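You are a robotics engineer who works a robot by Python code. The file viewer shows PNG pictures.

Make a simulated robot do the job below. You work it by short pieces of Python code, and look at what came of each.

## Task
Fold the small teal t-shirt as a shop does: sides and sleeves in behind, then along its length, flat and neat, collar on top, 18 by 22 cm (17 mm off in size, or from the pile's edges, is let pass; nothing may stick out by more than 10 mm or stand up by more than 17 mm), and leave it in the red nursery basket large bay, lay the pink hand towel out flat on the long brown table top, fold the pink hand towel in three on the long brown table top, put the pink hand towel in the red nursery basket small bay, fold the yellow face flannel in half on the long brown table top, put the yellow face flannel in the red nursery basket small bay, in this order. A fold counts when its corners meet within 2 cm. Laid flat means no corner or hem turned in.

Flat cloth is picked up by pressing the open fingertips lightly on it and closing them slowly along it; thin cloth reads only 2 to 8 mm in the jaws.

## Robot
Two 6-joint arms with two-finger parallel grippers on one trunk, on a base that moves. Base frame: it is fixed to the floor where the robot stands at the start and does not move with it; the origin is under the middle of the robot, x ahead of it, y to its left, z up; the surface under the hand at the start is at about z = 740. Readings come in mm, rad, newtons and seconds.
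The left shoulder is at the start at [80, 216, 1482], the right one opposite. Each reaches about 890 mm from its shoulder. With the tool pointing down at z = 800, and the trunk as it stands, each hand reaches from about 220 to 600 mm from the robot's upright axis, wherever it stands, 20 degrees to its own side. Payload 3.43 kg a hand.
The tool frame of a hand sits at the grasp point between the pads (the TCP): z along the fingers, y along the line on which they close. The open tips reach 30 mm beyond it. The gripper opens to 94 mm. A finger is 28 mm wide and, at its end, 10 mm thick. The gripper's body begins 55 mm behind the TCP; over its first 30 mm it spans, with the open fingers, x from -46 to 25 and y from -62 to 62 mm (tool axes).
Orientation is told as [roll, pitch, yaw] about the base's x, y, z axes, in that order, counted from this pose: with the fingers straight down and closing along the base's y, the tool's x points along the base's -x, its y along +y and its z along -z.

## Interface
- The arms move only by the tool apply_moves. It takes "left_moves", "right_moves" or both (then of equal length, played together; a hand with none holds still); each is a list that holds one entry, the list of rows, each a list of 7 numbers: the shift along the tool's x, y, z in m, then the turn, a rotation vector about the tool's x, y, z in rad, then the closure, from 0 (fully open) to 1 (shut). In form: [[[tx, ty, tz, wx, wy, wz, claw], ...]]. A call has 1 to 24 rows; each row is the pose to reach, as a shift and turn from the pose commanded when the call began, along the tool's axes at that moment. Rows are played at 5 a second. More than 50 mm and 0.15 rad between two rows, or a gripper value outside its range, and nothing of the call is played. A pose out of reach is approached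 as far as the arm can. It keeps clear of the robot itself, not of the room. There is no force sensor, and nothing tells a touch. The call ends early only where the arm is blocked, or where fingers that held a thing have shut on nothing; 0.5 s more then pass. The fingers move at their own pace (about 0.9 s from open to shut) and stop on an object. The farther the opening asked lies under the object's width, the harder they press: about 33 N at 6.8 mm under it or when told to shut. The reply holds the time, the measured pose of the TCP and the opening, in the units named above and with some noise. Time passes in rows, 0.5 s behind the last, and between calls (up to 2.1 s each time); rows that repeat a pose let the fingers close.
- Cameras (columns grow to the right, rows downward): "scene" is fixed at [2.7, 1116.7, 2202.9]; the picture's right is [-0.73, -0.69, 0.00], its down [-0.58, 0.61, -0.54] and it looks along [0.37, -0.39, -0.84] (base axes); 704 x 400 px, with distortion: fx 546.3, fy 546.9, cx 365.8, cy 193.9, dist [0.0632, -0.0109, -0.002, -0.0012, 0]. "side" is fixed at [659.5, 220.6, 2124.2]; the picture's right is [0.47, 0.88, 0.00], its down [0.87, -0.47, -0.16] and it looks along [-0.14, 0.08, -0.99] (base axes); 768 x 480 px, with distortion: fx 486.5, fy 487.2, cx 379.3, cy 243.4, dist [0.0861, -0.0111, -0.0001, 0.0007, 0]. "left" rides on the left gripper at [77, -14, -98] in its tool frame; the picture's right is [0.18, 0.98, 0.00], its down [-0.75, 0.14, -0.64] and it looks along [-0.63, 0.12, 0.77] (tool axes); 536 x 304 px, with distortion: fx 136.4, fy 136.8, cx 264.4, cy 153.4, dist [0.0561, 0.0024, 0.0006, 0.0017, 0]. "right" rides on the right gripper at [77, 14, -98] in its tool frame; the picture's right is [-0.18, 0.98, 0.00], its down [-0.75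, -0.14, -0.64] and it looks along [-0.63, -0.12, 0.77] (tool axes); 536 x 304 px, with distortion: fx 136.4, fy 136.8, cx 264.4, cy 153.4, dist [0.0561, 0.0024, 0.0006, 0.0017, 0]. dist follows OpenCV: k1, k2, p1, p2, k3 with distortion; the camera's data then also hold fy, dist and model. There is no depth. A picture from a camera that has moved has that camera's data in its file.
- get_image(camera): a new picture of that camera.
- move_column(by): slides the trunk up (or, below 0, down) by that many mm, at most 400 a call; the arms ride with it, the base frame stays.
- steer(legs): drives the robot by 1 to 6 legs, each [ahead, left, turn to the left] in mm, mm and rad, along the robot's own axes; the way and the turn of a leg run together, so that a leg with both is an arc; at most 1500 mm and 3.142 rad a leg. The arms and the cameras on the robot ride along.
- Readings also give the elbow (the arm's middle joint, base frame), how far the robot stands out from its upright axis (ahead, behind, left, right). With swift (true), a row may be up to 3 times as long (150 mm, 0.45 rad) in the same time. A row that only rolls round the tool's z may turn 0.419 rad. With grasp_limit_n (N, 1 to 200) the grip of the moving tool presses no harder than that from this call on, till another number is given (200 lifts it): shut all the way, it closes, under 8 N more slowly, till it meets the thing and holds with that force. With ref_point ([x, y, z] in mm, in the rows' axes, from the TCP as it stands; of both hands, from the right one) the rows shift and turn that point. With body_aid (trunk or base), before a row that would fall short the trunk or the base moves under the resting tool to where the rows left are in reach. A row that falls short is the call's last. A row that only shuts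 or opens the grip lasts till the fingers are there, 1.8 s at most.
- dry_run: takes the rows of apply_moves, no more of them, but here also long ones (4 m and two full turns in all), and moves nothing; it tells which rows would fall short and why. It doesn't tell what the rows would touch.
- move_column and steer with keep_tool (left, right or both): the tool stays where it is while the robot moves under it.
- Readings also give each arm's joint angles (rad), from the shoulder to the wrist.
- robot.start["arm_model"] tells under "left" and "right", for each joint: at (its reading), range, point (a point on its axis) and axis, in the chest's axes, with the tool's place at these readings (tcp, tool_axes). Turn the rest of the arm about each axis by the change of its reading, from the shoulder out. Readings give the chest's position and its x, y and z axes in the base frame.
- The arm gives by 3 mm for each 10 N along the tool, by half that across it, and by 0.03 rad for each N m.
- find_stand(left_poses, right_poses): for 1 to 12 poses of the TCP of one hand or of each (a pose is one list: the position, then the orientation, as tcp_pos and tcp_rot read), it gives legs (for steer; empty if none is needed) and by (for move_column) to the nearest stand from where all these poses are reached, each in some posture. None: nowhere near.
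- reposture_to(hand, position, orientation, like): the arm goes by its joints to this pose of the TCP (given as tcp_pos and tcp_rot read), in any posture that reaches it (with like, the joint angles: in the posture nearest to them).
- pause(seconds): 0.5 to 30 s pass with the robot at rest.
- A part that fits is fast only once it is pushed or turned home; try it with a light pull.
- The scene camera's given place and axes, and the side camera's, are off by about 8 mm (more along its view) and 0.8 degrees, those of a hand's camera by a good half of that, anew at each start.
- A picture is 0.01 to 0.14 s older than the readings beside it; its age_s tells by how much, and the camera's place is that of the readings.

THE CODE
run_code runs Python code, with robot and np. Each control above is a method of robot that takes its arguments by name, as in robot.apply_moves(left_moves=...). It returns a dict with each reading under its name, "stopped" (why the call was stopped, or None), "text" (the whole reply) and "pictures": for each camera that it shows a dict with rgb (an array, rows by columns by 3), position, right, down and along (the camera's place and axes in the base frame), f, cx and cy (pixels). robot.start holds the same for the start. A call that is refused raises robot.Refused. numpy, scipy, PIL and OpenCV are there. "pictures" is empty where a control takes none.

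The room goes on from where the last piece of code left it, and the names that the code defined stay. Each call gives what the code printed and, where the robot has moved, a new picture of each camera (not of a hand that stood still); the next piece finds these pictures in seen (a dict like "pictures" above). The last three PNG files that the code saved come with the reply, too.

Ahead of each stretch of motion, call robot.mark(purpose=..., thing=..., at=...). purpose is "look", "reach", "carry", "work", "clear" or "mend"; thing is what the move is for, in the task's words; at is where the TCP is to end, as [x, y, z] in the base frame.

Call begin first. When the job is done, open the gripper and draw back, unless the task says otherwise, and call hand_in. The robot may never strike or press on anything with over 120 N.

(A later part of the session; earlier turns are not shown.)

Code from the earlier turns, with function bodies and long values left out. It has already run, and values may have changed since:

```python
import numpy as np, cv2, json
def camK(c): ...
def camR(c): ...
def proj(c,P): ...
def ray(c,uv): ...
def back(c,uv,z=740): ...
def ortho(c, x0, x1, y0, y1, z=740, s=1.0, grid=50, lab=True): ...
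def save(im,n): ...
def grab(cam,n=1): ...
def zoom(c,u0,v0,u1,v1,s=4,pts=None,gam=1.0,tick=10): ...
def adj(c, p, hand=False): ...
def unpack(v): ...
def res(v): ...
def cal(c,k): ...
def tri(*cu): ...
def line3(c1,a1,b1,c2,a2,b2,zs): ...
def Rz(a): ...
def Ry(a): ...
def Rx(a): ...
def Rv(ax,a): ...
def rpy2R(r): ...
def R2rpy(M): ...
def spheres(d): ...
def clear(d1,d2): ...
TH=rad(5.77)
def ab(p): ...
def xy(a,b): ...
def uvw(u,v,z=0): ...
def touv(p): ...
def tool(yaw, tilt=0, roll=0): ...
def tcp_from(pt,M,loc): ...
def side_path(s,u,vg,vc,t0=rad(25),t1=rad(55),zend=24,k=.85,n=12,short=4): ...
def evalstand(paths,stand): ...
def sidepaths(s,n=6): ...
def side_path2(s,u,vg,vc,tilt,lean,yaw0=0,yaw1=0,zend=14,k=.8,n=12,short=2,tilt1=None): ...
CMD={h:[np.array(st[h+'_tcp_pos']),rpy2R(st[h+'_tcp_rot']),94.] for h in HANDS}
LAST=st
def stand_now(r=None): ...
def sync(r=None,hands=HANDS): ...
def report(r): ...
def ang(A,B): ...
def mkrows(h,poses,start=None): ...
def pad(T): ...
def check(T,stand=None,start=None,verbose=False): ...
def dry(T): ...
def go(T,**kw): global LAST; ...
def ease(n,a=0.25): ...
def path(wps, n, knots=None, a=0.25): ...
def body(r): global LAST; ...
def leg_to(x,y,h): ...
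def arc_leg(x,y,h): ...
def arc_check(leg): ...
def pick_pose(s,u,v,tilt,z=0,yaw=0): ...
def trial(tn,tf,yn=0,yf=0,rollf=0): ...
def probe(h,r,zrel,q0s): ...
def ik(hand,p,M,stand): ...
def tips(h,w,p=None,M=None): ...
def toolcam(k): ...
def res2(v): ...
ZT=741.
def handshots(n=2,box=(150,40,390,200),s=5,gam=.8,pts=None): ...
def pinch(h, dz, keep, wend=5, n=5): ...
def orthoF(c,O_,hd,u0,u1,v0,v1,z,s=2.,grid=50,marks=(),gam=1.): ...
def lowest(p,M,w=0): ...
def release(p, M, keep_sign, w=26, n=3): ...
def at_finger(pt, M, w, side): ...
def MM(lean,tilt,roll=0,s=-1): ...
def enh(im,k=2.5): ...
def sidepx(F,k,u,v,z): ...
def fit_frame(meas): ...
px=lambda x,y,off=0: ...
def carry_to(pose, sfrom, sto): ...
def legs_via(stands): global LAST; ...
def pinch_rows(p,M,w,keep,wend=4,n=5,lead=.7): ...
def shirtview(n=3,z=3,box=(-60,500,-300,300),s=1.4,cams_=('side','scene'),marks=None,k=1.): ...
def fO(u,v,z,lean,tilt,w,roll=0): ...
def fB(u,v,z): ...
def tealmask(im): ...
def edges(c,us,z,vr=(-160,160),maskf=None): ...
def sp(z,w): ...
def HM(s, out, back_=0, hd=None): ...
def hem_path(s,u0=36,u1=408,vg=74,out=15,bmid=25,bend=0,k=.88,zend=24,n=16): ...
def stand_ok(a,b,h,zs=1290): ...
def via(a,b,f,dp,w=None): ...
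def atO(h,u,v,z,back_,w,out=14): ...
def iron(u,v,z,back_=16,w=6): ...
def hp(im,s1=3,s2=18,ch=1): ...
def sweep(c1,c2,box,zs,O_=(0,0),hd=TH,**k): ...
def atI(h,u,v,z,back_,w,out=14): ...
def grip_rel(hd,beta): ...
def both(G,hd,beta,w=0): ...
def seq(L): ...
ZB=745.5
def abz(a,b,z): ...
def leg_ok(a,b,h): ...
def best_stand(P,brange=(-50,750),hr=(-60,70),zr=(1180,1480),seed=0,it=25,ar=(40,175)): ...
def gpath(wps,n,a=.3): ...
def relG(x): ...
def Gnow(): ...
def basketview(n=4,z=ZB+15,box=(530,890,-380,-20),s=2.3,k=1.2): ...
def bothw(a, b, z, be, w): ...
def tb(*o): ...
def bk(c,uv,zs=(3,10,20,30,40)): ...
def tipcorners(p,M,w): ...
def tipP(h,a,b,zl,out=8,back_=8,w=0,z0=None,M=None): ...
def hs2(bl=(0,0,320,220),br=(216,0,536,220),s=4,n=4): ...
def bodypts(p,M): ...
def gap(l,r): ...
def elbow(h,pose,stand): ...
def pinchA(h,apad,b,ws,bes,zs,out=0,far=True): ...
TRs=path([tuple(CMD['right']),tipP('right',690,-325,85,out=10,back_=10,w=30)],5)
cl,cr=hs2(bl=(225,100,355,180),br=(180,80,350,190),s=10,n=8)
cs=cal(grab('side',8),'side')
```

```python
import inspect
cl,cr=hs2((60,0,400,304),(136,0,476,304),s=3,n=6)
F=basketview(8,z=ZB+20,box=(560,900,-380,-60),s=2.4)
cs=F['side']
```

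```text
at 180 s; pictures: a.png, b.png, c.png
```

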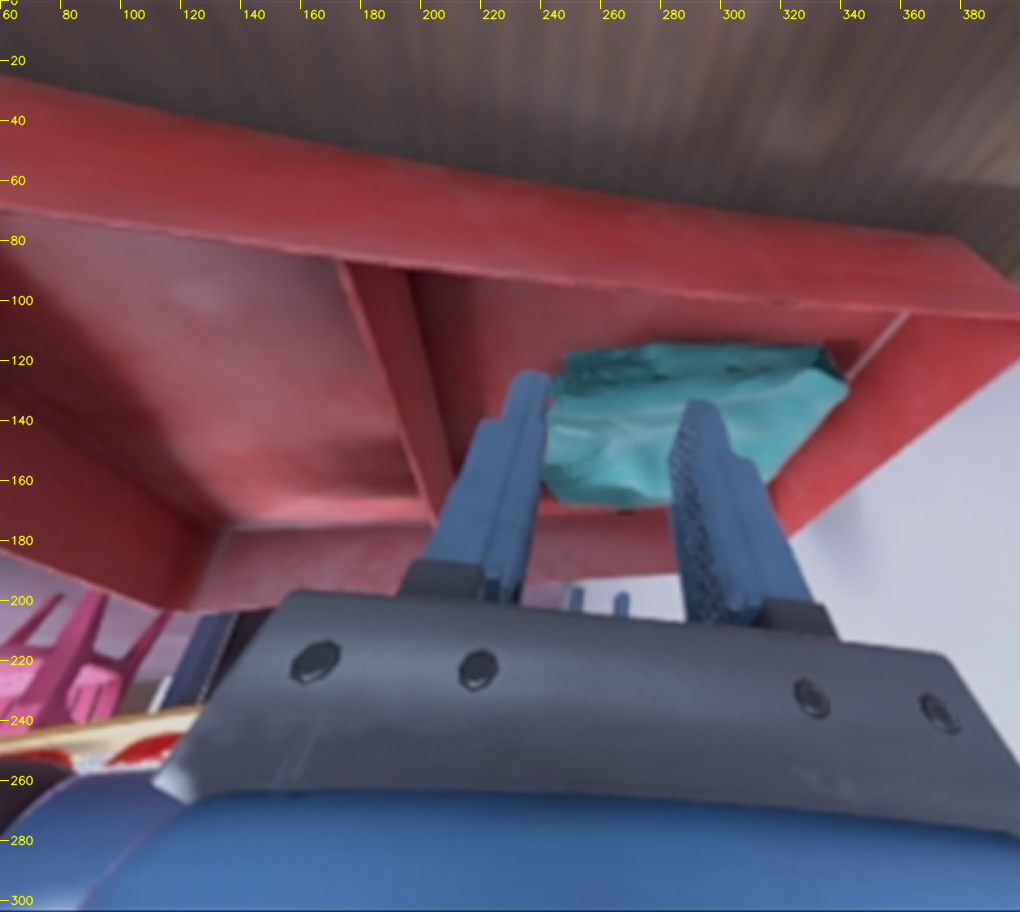

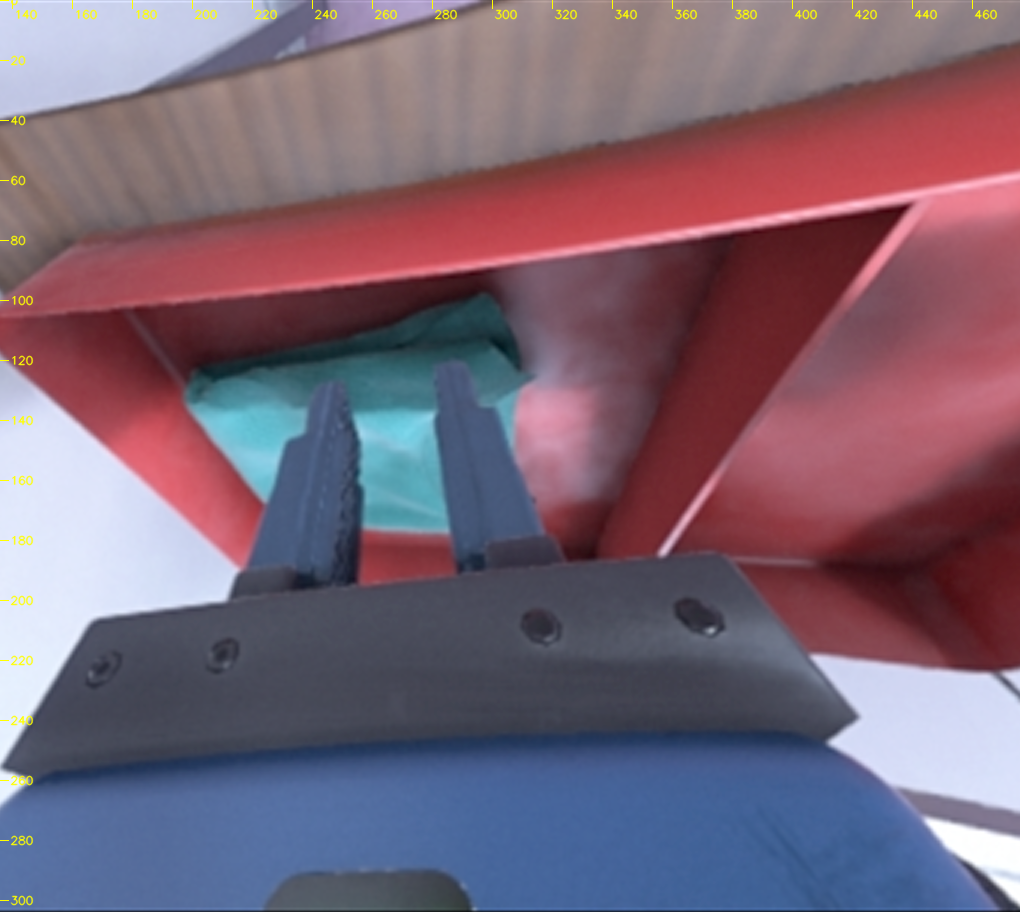

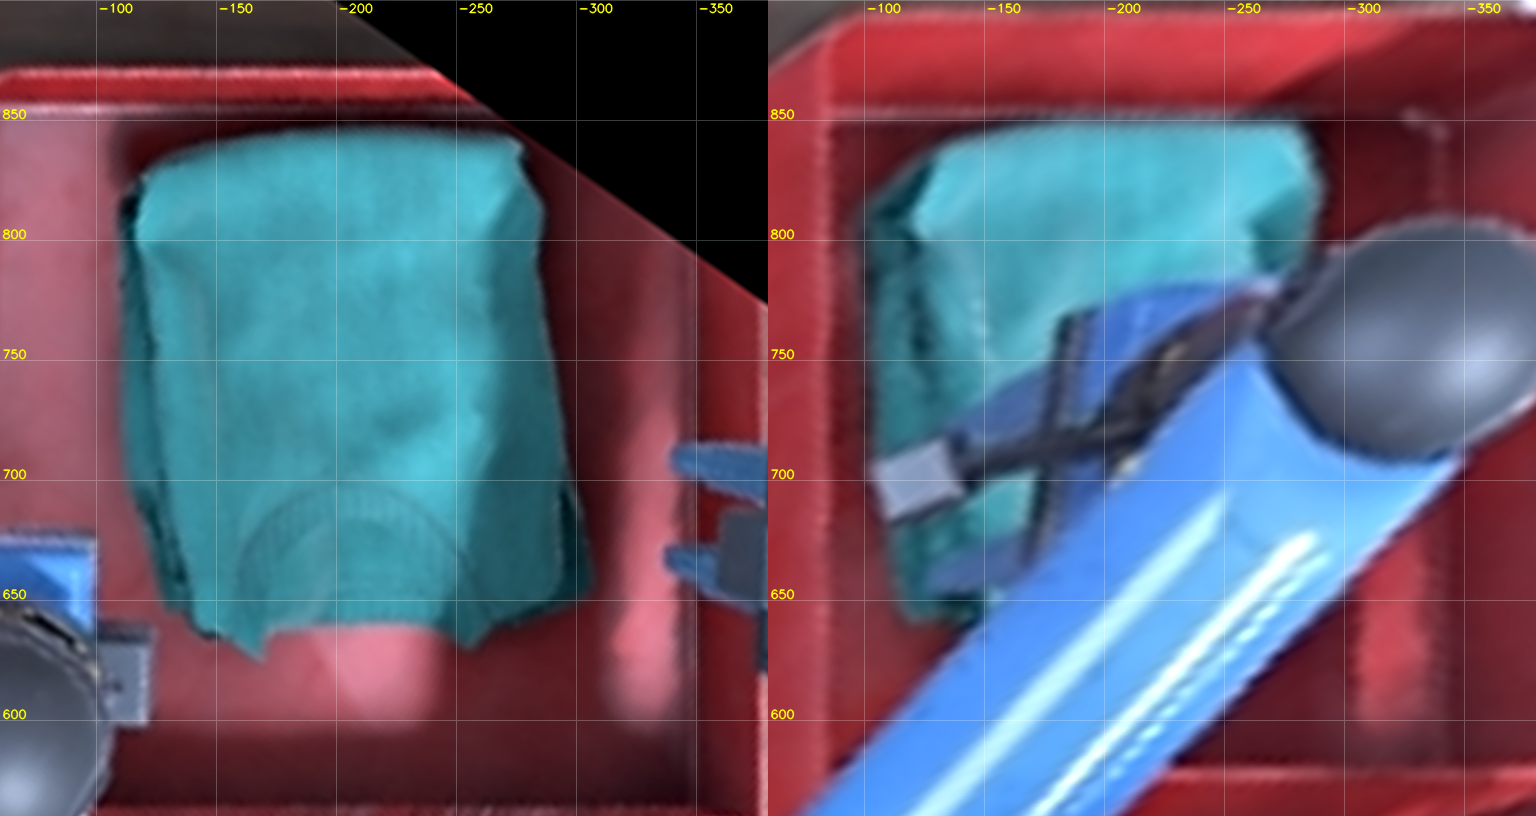

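```python
save(zoom(cl,230,100,350,180,9,gam=0.8),'a.png'); save(zoom(cr,190,85,325,185,8,gam=0.7),'b.png')
P=np.array([abz(a,b,ZB+20) for a,b in [(610,-95),(610,-320),(860,-95),(860,-320)]]); uv=proj(cs,P); print(uv)
u0,v0=np.floor(uv.min(0)); u1,v1=np.ceil(uv.max(0))
save(zoom(cs,u0,v0,u1,min(v1,480),8,gam=0.7),'c.png')
print(ab(cl['position']),cl['position'][2]-ZB,ab(cr['position']),cr['position'][2]-ZB, ab(cs['position']))
```

```text
[[282.77  358.882]
 [209.107 409.384]
 [333.028 440.616]
 [258.459 495.285]]
[618.372  41.711] 206.97666397669536 [ 658.369 -423.002] 195.70420192485824 [679.359 150.807]
at 180 s; pictures: a.png, b.png, c.png
```

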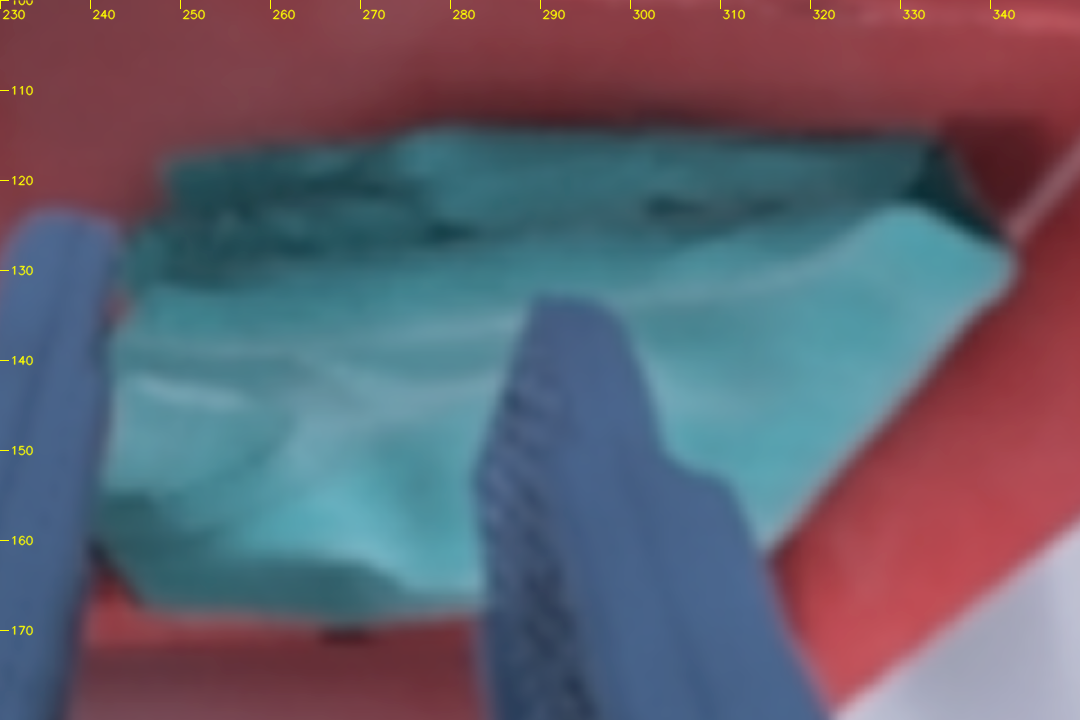

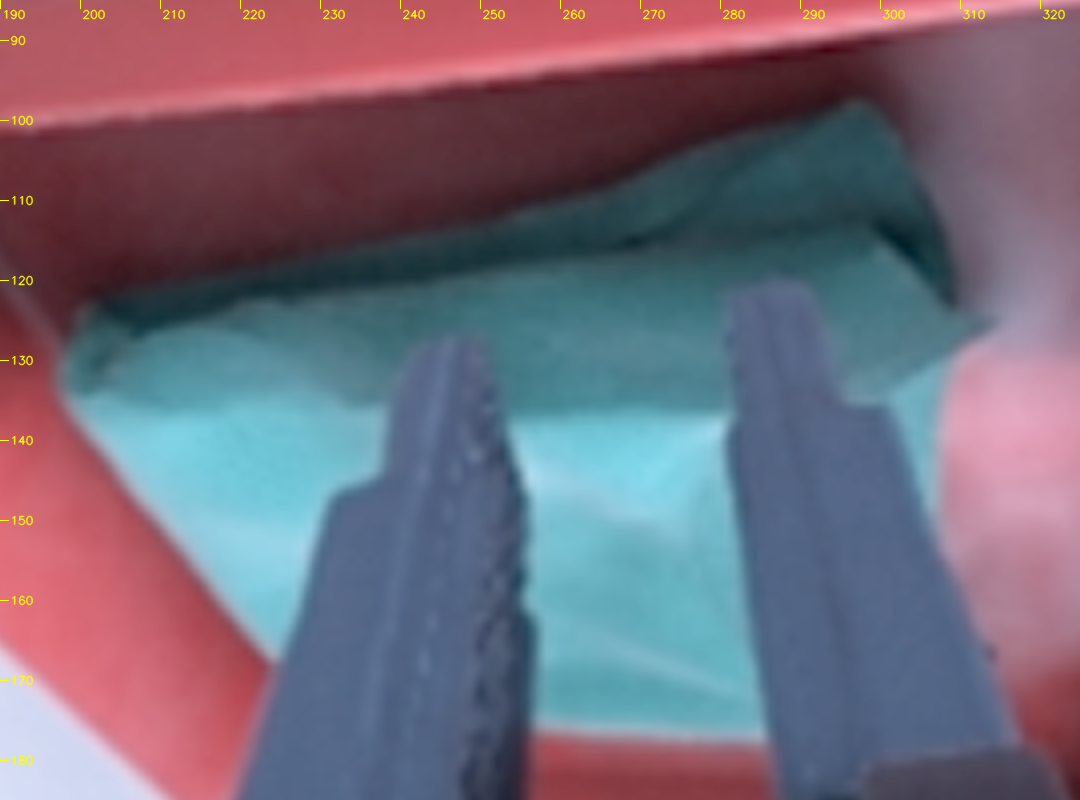

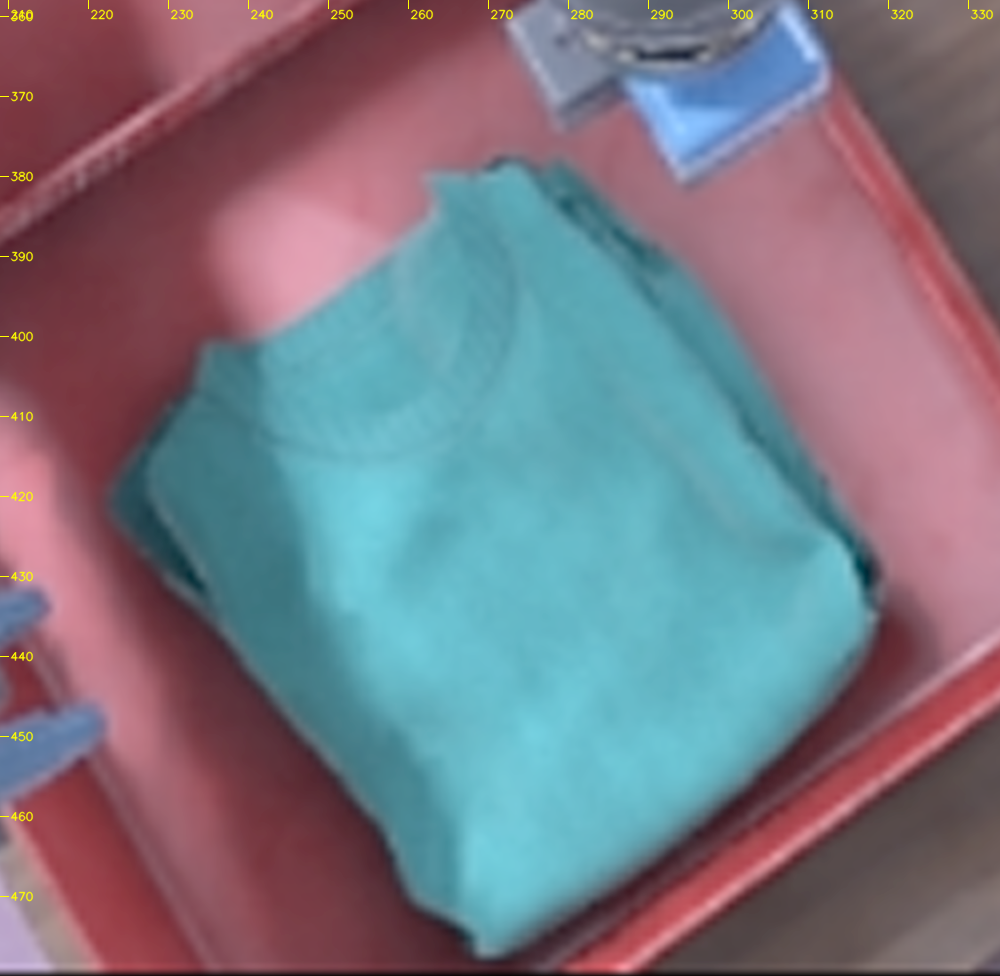

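```python
pts={'R hem':((cr,(297.5,97.5)),(cs,(222.5,420))),
'R shoulder':((cr,(298.5,113.5)),(cs,(227,417))),
'R collar tip':((cr,(314,125)),(cs,(234.5,401))),
'L hem':((cl,(248,118)),(cs,(278.5,378.5))),
'L shoulder':((cl,(246,133)),(cs,(273,378.5))),
'L under':((cl,(244,126)),(cs,(271,378))),
'L top foldc':((cl,(330,122.5)),(cs,(313,427))),
'L fold':((cl,(343,129)),(cs,(318.5,436))),
'L bot 700':((cl,(277,114)),(cs,(294,391))),
'L bot fold':((cl,(334.5,115)),(cs,(319,430))),
'R fold':((cr,(197.5,132.5)),(cs,(269,477))),
'R top near fold':((cr,(216,125)),(cs,(260,470))),
'R bot fold':((cr,(200,122.5)),(cs,(262,471))),
'L top 720':((cl,(280,127.5)),(cs,(291,398))),
'R top 720':((cr,(262,116.5)),(cs,(238,436))),
}
for k,o in pts.items(): print(k,tb(*o))
print(bk(cr,(297.5,97.5),(0,2,5,10)))
print(bk(cr,(265,108.5),(0,2,5,10)),bk(cr,(240,114.5),(0,2,5,10)),bk(cr,(202,122.5),(0,2,5,10)))
print(bk(cl,(248,118),(0,2,5,10)),bk(cl,(277,114),(0,2,5,10)),bk(cl,(334.5,115),(0,2,5,10)))
```

```text
R hem (array([ 655.7, -311.1]), np.float64(1.3), [np.float64(2.4), np.float64(1.3)])
R shoulder (array([ 655.2, -293.3]), np.float64(14.9), [np.float64(1.6), np.float64(0.9)])
R collar tip (array([ 630.7, -260.2]), np.float64(4.1), [np.float64(1.0), np.float64(0.6)])
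L hem (array([ 646.3, -135.7]), np.float64(-2.3), [np.float64(0.0), np.float64(0.0)])
L shoulder (array([ 639.9, -140. ]), np.float64(33.6), [np.float64(0.6), np.float64(0.4)])
L under (array([ 636.5, -149.2]), np.float64(6.6), [np.float64(1.3), np.float64(1.0)])
L top foldc (array([ 803.4, -118.5]), np.float64(20.4), [np.float64(1.3), np.float64(0.8)])
L fold (array([ 827. , -117.6]), np.float64(35.6), [np.float64(0.3), np.float64(0.2)])
L bot 700 (array([ 698.1, -116.6]), np.float64(4.7), [np.float64(0.3), np.float64(0.2)])
L bot fold (array([ 819.9, -113.8]), np.float64(1.7), [np.float64(0.7), np.float64(0.5)])
R fold (array([ 839.4, -275.5]), np.float64(26.6), [np.float64(0.9), np.float64(0.6)])
R top near fold (array([ 807.9, -284.9]), np.float64(16.8), [np.float64(3.1), np.float64(2.2)])
R bot fold (array([ 822.3, -289.2]), np.float64(18.7), [np.float64(4.4), np.float64(3.1)])
L top 720 (array([ 706.3, -129.8]), np.float64(24.7), [np.float64(1.0), np.float64(0.7)])
R top 720 (array([ 711.8, -293.7]), np.float64(16.4), [np.float64(1.5), np.float64(1.0)])
[(0, ([659, -311],)), (2, ([659, -312],)), (5, ([659, -313],)), (10, ([659, -316],))]
[(0, ([711, -297],)), (2, ([710, -299],)), (5, ([710, -301],)), (10, ([708, -304],))] [(0, ([758, -290],)), (2, ([757, -291],)), (5, ([756, -293],)), (10, ([753, -297],))] [(0, ([843, -278],)), (2, ([841, -279],)), (5, ([838, -282],)), (10, ([833, -285],))]
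[(0, ([646, -134],)), (2, ([646, -132],)), (5, ([645, -129],)), (10, ([645, -125],))] [(0, ([700, -120],)), (2, ([700, -118],)), (5, ([698, -116],)), (10, ([696, -112],))] [(0, ([822, -114],)), (2, ([820, -112],)), (5, ([817, -110],)), (10, ([812, -106],))]
at 180 s; pictures: none, as the robot has not moved
```

```python
def handpts(p,M,w):
    g=[bodypts(p,M)]
    cam=np.array(np.meshgrid(np.linspace(25,100,6),np.linspace(-40,40,7),np.linspace(-125,-85,3))).reshape(3,-1).T
    f=[(x,s*(w/2+t),z) for x in(-14,0,14) for s in(-1,1) for z in np.linspace(-55,30,18) for t in (0,10 if z>10 else 18)]
    return np.vstack(g+[p+cam@M.T,p+np.array(f)@M.T])
WALLS=[(352,868,-365,-358,73),(352,868,-45,-38,73),(351,358,-365,-38,73),(862,869,-365,-38,73),(557,564,-358,-45,65)]
def bclear(pose):
    P=handpts(*pose); A=ab(P[:,:2]); z=P[:,2]-ZB; o=999
    for a0,a1,b0,b1,h in WALLS:
        d=np.stack([np.maximum(a0-A[:,0],A[:,0]-a1),np.maximum(b0-A[:,1],A[:,1]-b1),z-h],1)
        dd=np.where((d<0).all(1),d.max(1),np.linalg.norm(np.maximum(d,0),axis=1)); o=min(o,dd.min())
    return round(float(o),1)
cur=lambda h:tuple(CMD[h])
L1=tipP('left',690,-94,22,out=7,back_=4,w=30); L2=tipP('left',690,-98,0,out=6,back_=3,w=30); L3=tipP('left',690,-123,0,out=6,back_=3,w=30)
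R1=tipP('right',668,-331,22,out=5,back_=3,w=14); R2=tipP('right',668,-330,0,out=4,back_=2,w=14); R3=tipP('right',668,-298,0,out=5,back_=2,w=14)
T={'left':path([cur('left'),L1,L2],6)+path([L2,L3],5),'right':path([cur('right'),R1,R2],6)+path([R2,R3],5)}
check(T); print([bclear(p) for p in T['left']],[bclear(p) for p in T['right']],gap(L3,R3)); dry(T)
```

```text
Traceback (most recent call last):
  File "code136", line 17, in <module>
    check(T); print([bclear(p) for p in T['left']],[bclear(p) for p in T['right']],gap(L3,R3)); dry(T)
    ~~~~~^^^
  File "code14", line 35, in check
    q,m,d[h]=ik(h,np.asarray(cur[0]),cur[1],stand); mg[h]=min(mg[h],round(m,2)); line+=[q.round(2),round(m,2)]
             ~~^^^^^^^^^^^^^^^^^^^^^^^^^^^^^^^^^^^
  File "code23", line 3, in ik
    q,mg,d=_ik0(hand,p,M,stand)
           ~~~~^^^^^^^^^^^^^^^^
  File "code9", line 21, in ik
    ext=L1+L2-D
        ~~~~~^~
ValueError: setting an array element with a sequence. The requested array has an inhomogeneous shape after 1 dimensions. The detected shape was (6,) + inhomogeneous part.
at 180 s; pictures: none, as the robot has not moved
```

```python
pL1,pL2,pL3,pR1,pR2,pR3=L1,L2,L3,R1,R2,R3
L1,L2=364.3,319.7
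print(ik('left',CMD['left'][0],CMD['left'][1],stand_now())[:2],LAST['left_joint angles'])
check(T); print([bclear(p) for p in T['left']],[bclear(p) for p in T['right']],gap(pL3,pR3)); dry(T)
```

```text
(array([-0.35 ,  0.209,  1.97 ,  0.149, -1.91 , -1.056]), np.float64(0.09678481739512845)) [-0.349, 0.208, 0.0, 1.974, 0.155, -1.909, -1.049]
rows 11 margin {'left': 0.12, 'right': 0.1} clear 59 step 26.2 0.038
[23.8, 18.4, 22.3, 26.2, 26.9, 21.0, 24.5, 30.0, 35.1, 34.6, 34.6] [17.8, 13.5, 10.6, 9.0, 8.4, 8.9, 9.5, 12.8, 18.4, 24.8, 29.1] 100
every row is in reach
at 180 s; pictures: scene, side
```

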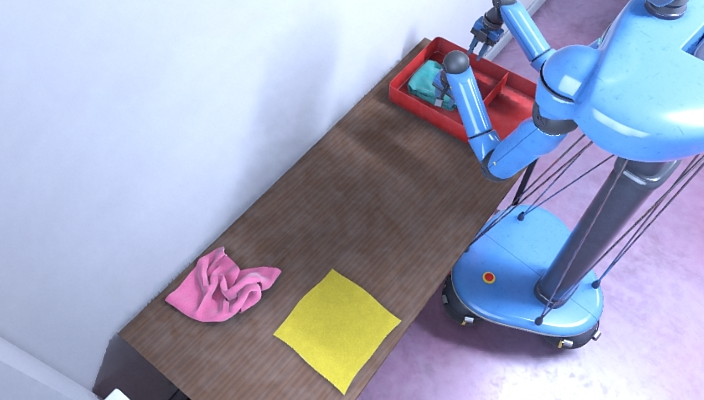

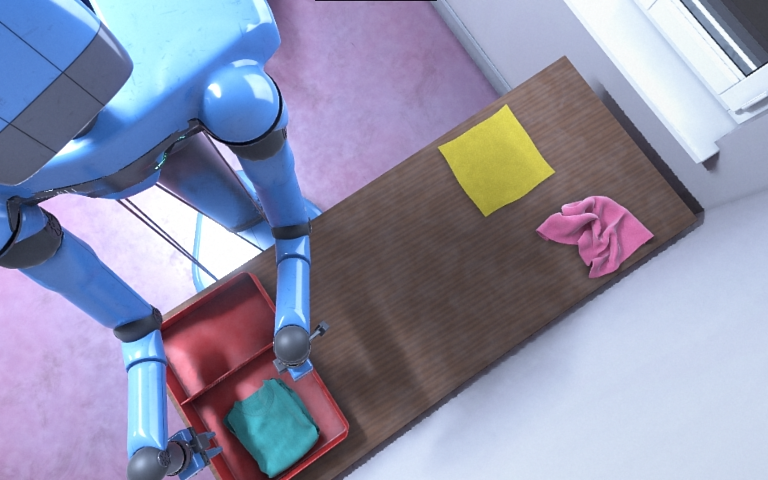

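```python
robot.mark(purpose='work',thing='small teal t-shirt',at=[float(x) for x in pR3[0]])
r=go(T)
cl,cr=hs2((140,40,400,240),(136,40,396,240),s=4,n=4)
F=basketview(6,z=ZB+20,box=(560,900,-380,-60),s=2.4)
```

```text
t 182.7 stopped None stand [ 157.5    -16.7     -0.017 1279.7  ]
  left [696.6 -51.2 778.8] err [-0.4 -1.2  0.7] [-0.003 -0.002  0.005] w 29.2 q [-0.459, 0.41, 0.0, 1.34, 0.061, -1.646, -0.986]
  right [ 693.7 -231.1  777.9] err [-0.1  0.9  0.7] [-0.003  0.002 -0.   ] w 12.8 q [0.016, 0.286, 0.0, 1.524, 0.089, -1.789, -1.684]
at 183 s; pictures: scene, right, left, side, a.png, b.png, c.png
```

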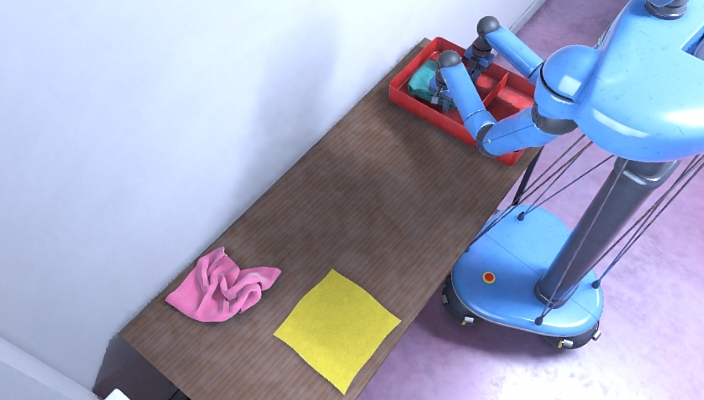

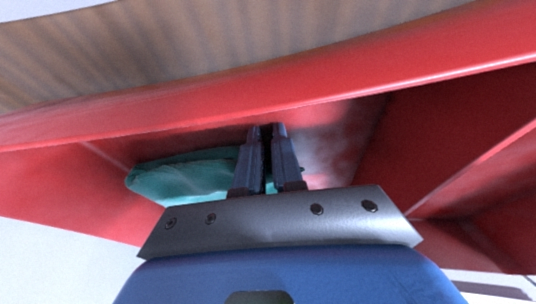

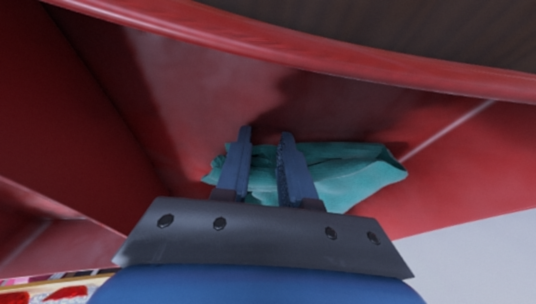

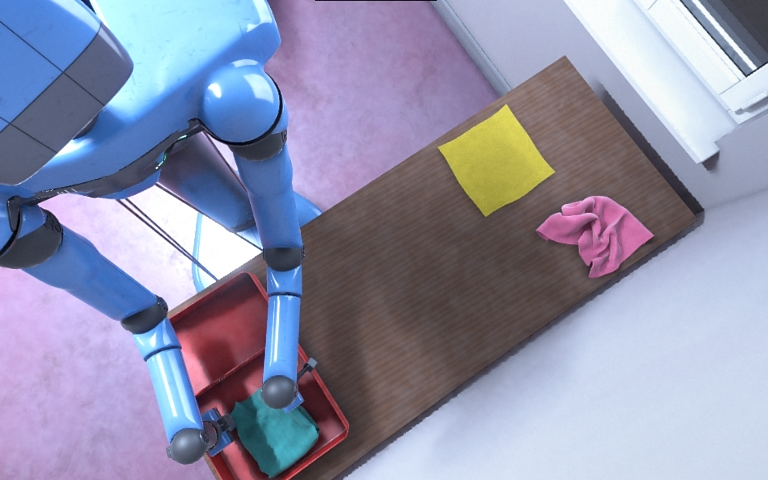

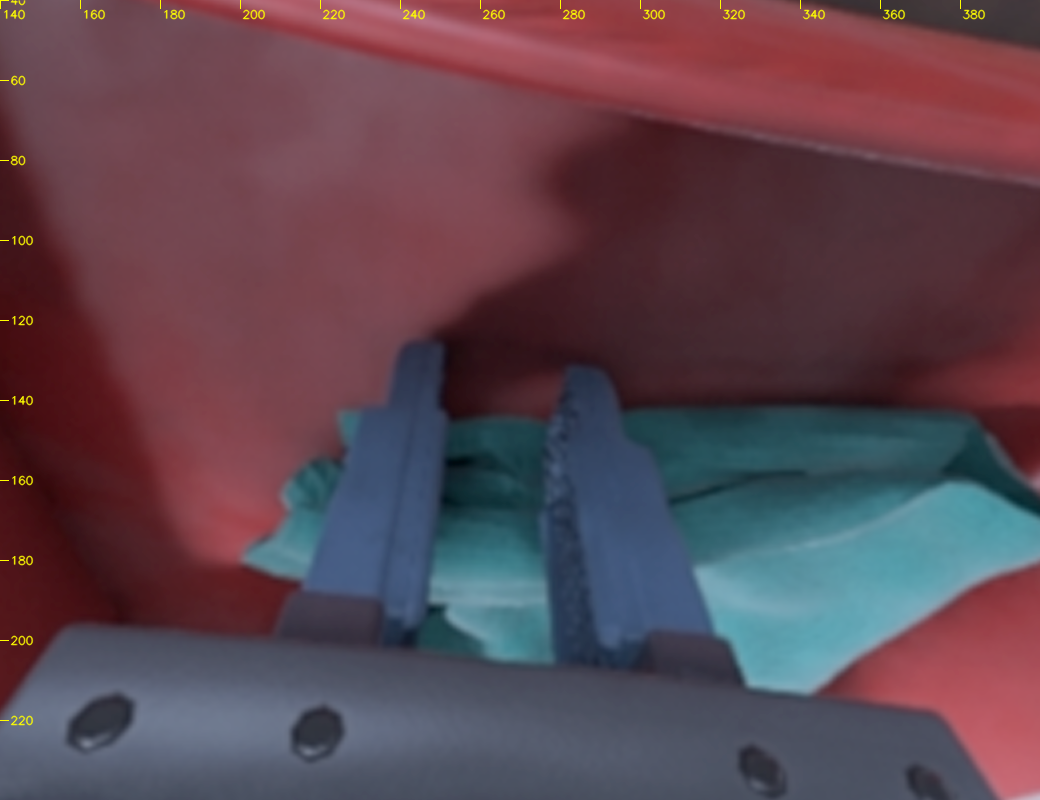

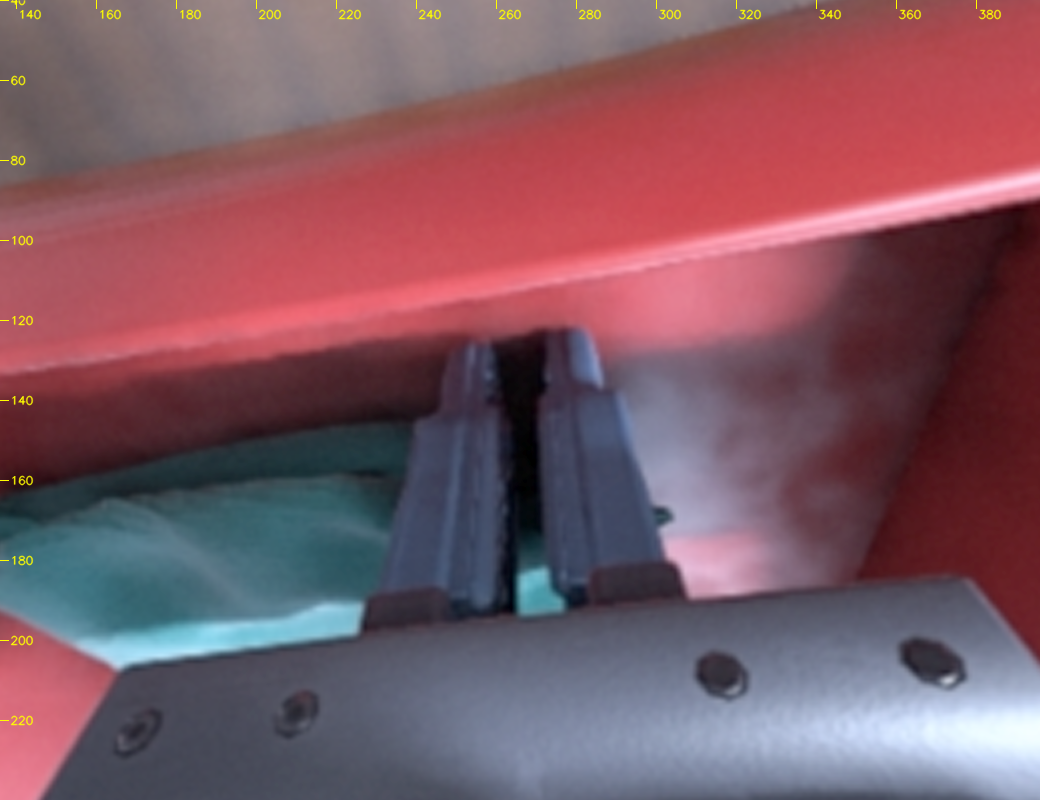

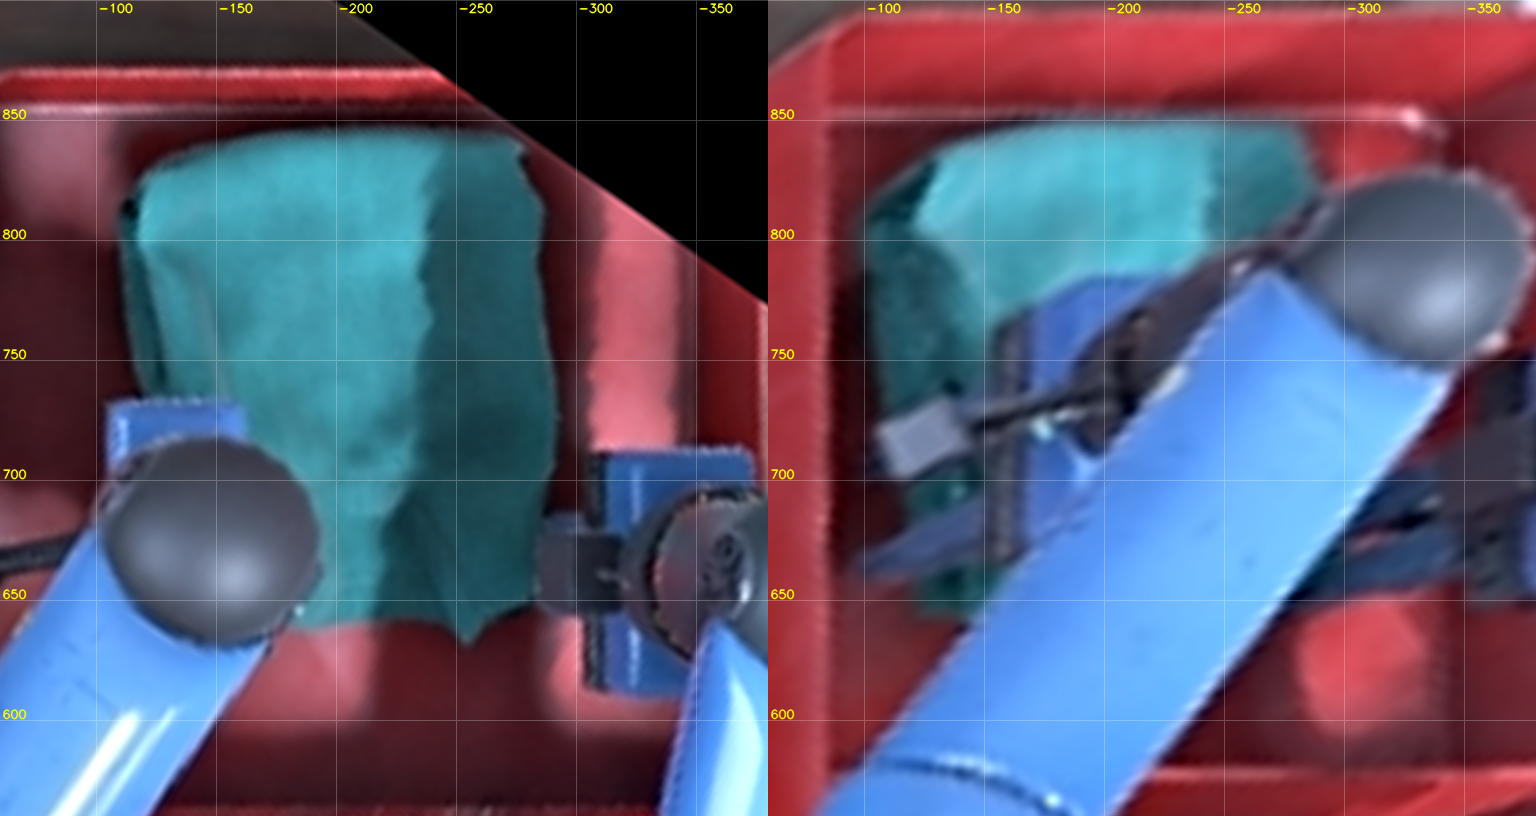

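```python
hL=tipP('left',672,-92,62,out=12,back_=6,w=16); hR=tipP('right',672,-322,62,out=12,back_=6,w=16)
T={'left':path([cur('left'),tipP('left',690,-104,12,out=7,back_=3,w=30),hL],6),'right':path([cur('right'),tipP('right',668,-319,12,out=5,back_=2,w=14),hR],6)}
check(T); print([bclear(p) for p in T['left']],[bclear(p) for p in T['right']])
robot.mark(purpose='clear',thing='small teal t-shirt',at=[float(x) for x in hR[0]])
r=go(T)
cl,cr=hs2((200,80,380,200),(160,70,340,200),s=6,n=4)
F=basketview(6,z=ZB+20,box=(560,900,-380,-60),s=2.4); cs=F['side']
```

```text
rows 6 margin {'left': 0.21, 'right': 0.08} clear 78 step 17.3 0.04
[36.8, 31.1, 31.9, 29.2, 28.9, 30.1] [22.0, 19.8, 16.7, 15.8, 17.3, 19.5]
t 185.1 stopped None stand [ 157.5    -16.8     -0.017 1279.7  ]
  left [673.6 -19.1 842.6] err [-0.6 -1.   1.1] [0.    0.001 0.005] w 15.1 q [-0.393, 0.293, 0.0, 1.709, 0.134, -1.806, -1.023]
  right [ 697.8 -258.9  842.4] err [-0.7  0.4  0.9] [-0.     0.001 -0.003] w 15.8 q [0.138, 0.316, 0.0, 1.674, 0.244, -1.93, -1.742]
at 185 s; pictures: scene, right, left, side, a.png, b.png, c.png
```

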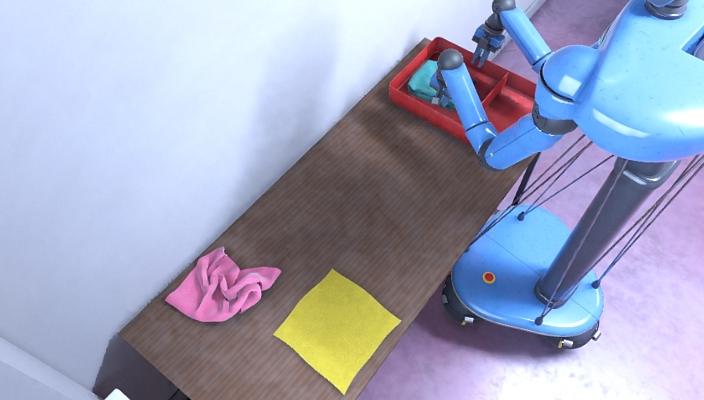

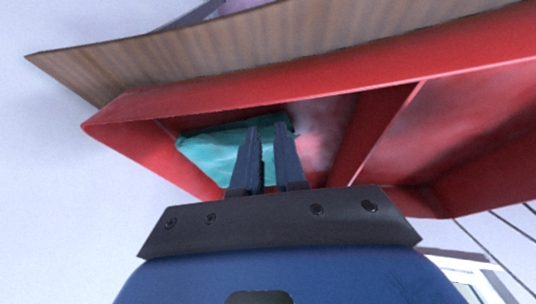

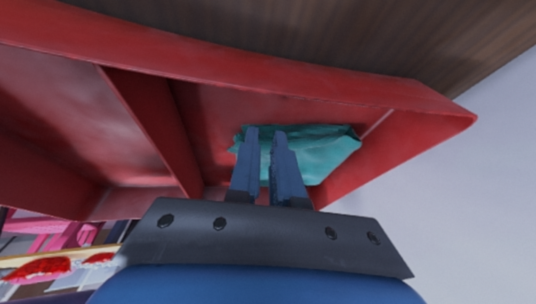

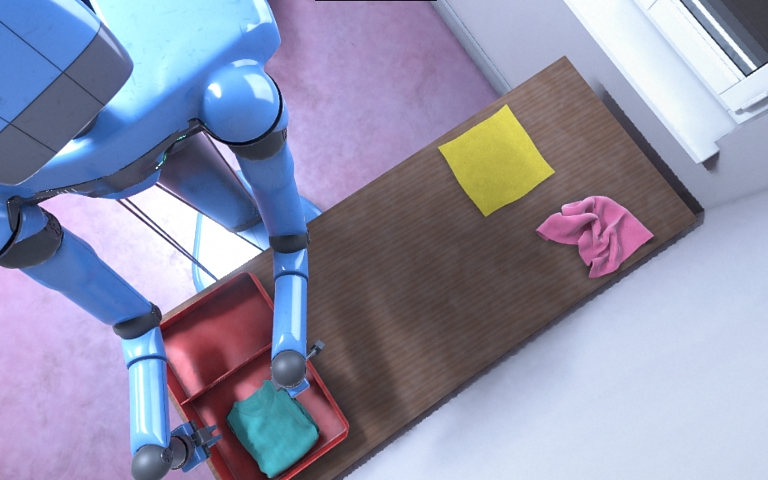

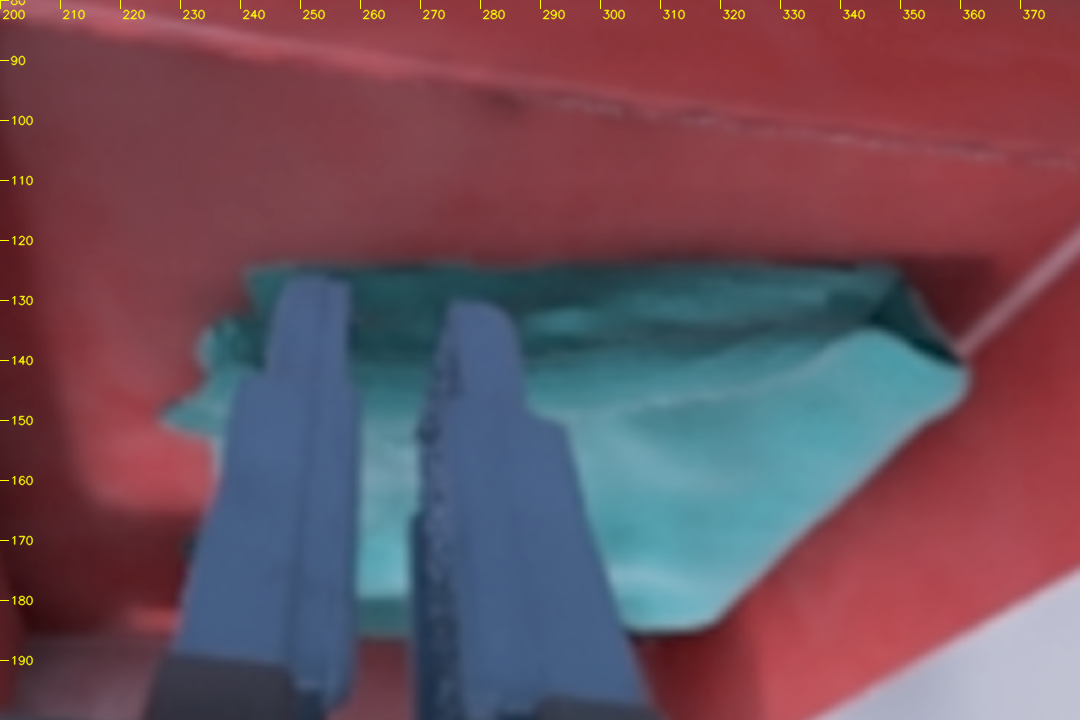

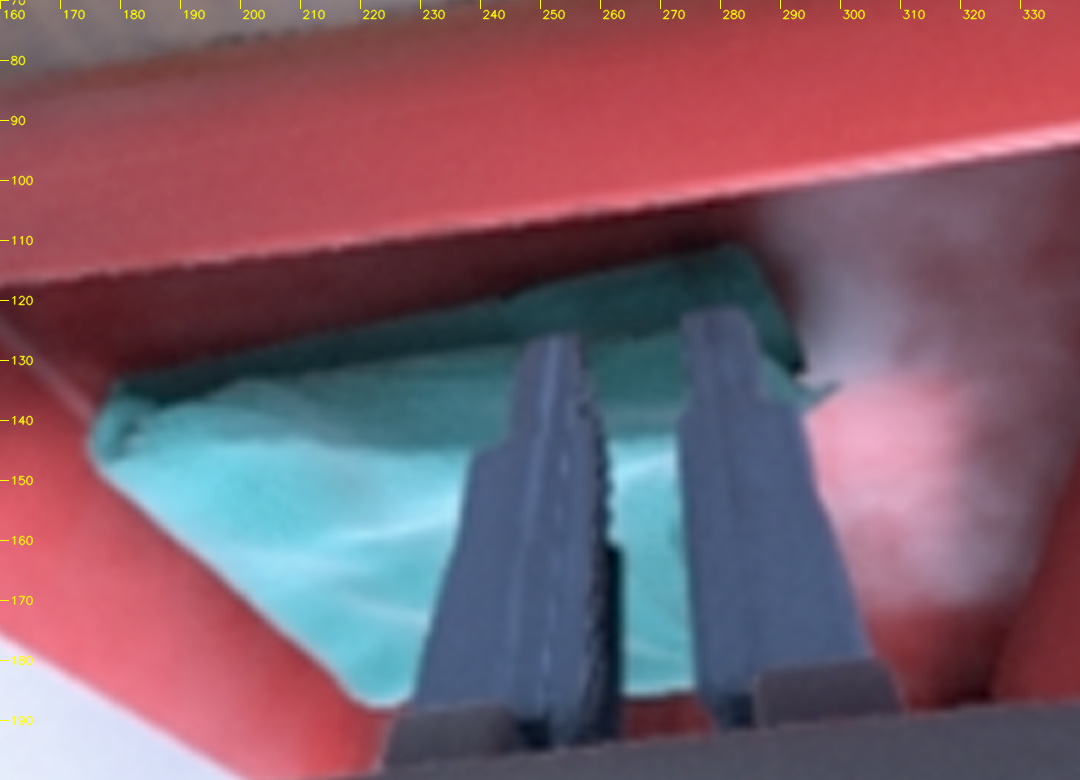

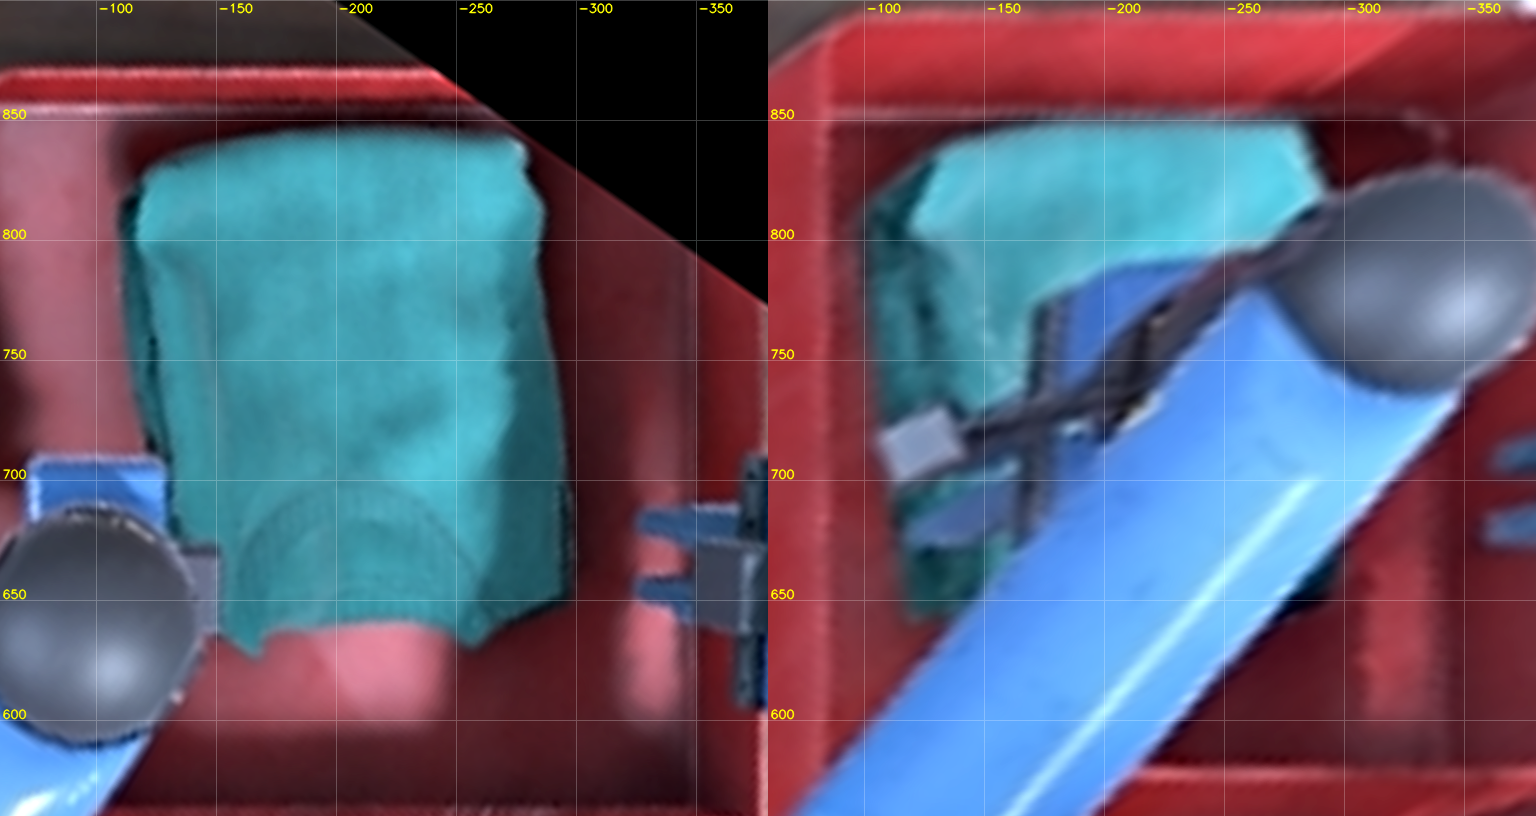

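```python
for nm,c,uv in [('R hem',cr,(284,111.5)),('R 690',cr,(260,115)),('R 720',cr,(240,120.5)),('R fold',cr,(180,134)),('L hem',cl,(241,125.5)),('L 700',cl,(280,124.5)),('L 760',cl,(315,123.5)),('L fold',cl,(349,125))]:
    print(nm,bk(c,uv,(0,3,6)))
for nm,c,uv in [('R top 700',cr,(258,126)),('R top 740',cr,(232,128.5)),('L top 710',cl,(290,140.5)),('L top 760',cl,(320,137))]:
    print(nm,bk(c,uv,(14,18,24,30)))
print(tb((cl,(227,150)),(cs,(263.5,379.5))),tb((cr,(299.5,134)),(cs,(234.5,401))))
save(zoom(cs,209,358,334,480,8,gam=0.7),'c.png')
```

```text
R hem [(0, ([654, -299],)), (3, ([654, -301],)), (6, ([654, -304],))]
R 690 [(0, ([690, -298],)), (3, ([689, -300],)), (6, ([689, -303],))]
R 720 [(0, ([724, -292],)), (3, ([723, -294],)), (6, ([721, -297],))]
R fold [(0, ([845, -276],)), (3, ([841, -279],)), (6, ([838, -281],))]
L hem [(0, ([647, -137],)), (3, ([647, -134],)), (6, ([647, -131],))]
L 700 [(0, ([708, -127],)), (3, ([706, -124],)), (6, ([705, -122],))]
L 760 [(0, ([763, -118],)), (3, ([761, -116],)), (6, ([759, -113],))]
L fold [(0, ([820, -114],)), (3, ([817, -112],)), (6, ([814, -110],))]
R top 700 [(14, ([694, -289],)), (18, ([693, -293],)), (24, ([691, -298],)), (30, ([689, -303],))]
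R top 740 [(14, ([736, -289],)), (18, ([733, -293],)), (24, ([730, -298],)), (30, ([727, -303],))]
L top 710 [(14, ([728, -146],)), (18, ([726, -142],)), (24, ([723, -136],)), (30, ([720, -130],))]
L top 760 [(14, ([775, -133],)), (18, ([772, -129],)), (24, ([766, -123],)), (30, ([761, -118],))]
(array([ 627.5, -163.1]), np.float64(29.1), [np.float64(0.5), np.float64(0.3)]) (array([ 630.9, -259.1]), np.float64(8.2), [np.float64(1.1), np.float64(0.6)])
at 185 s; pictures: c.png
```

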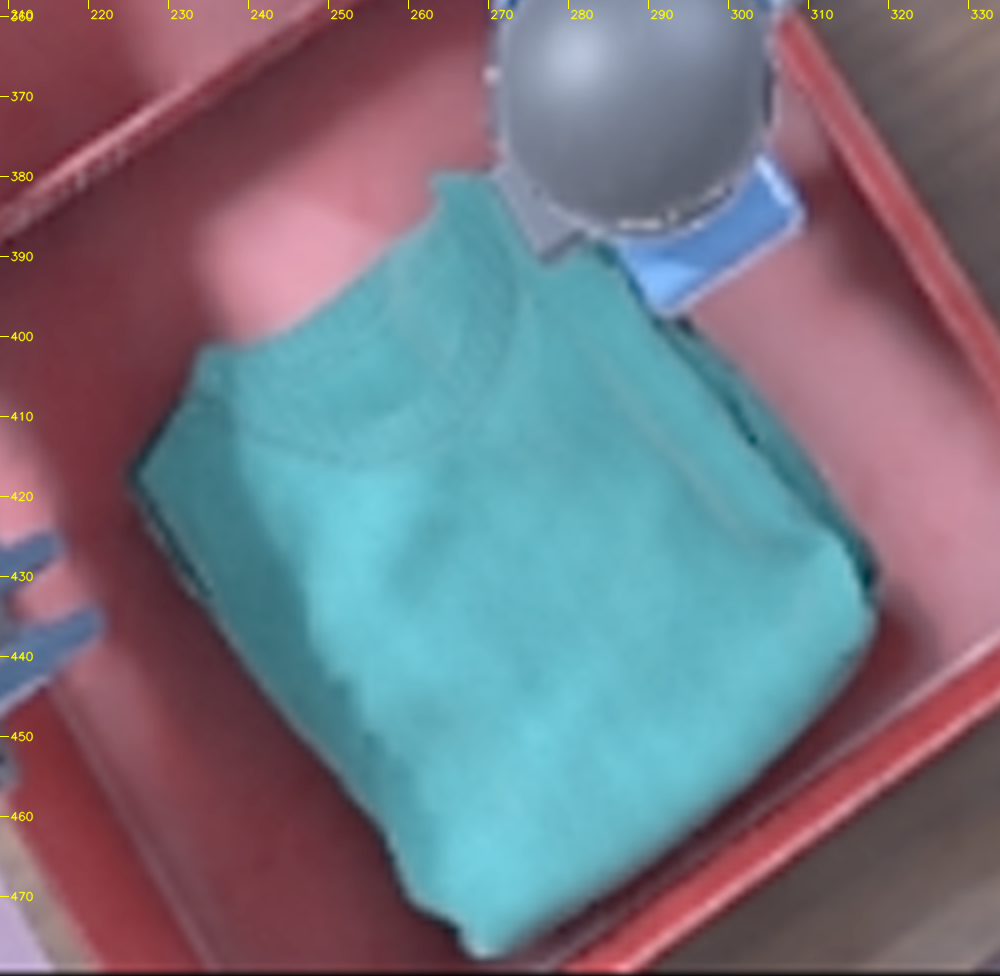

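```python
FT={k:cal(grab(k,16),k) for k in('side','scene')}
save(zoom(FT['side'],530,185,660,285,8,gam=1.15),'a.png'); save(zoom(FT['scene'],158,238,288,330,8,gam=1.15),'b.png')
box=(660,950,680,1000)
save(np.hstack([orthoF(FT[k],(0,0),TH,*box,ZT+10,s=2.4,gam=1.2) for k in FT]),'c.png')
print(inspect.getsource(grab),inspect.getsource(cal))
```

```text
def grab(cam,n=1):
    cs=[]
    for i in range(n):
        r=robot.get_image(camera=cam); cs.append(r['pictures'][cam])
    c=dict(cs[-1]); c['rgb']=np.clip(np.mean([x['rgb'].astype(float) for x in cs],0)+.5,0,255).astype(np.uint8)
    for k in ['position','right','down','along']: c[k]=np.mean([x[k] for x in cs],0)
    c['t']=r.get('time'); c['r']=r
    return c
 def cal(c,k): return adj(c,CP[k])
at 185 s; pictures: a.png, b.png, c.png
```

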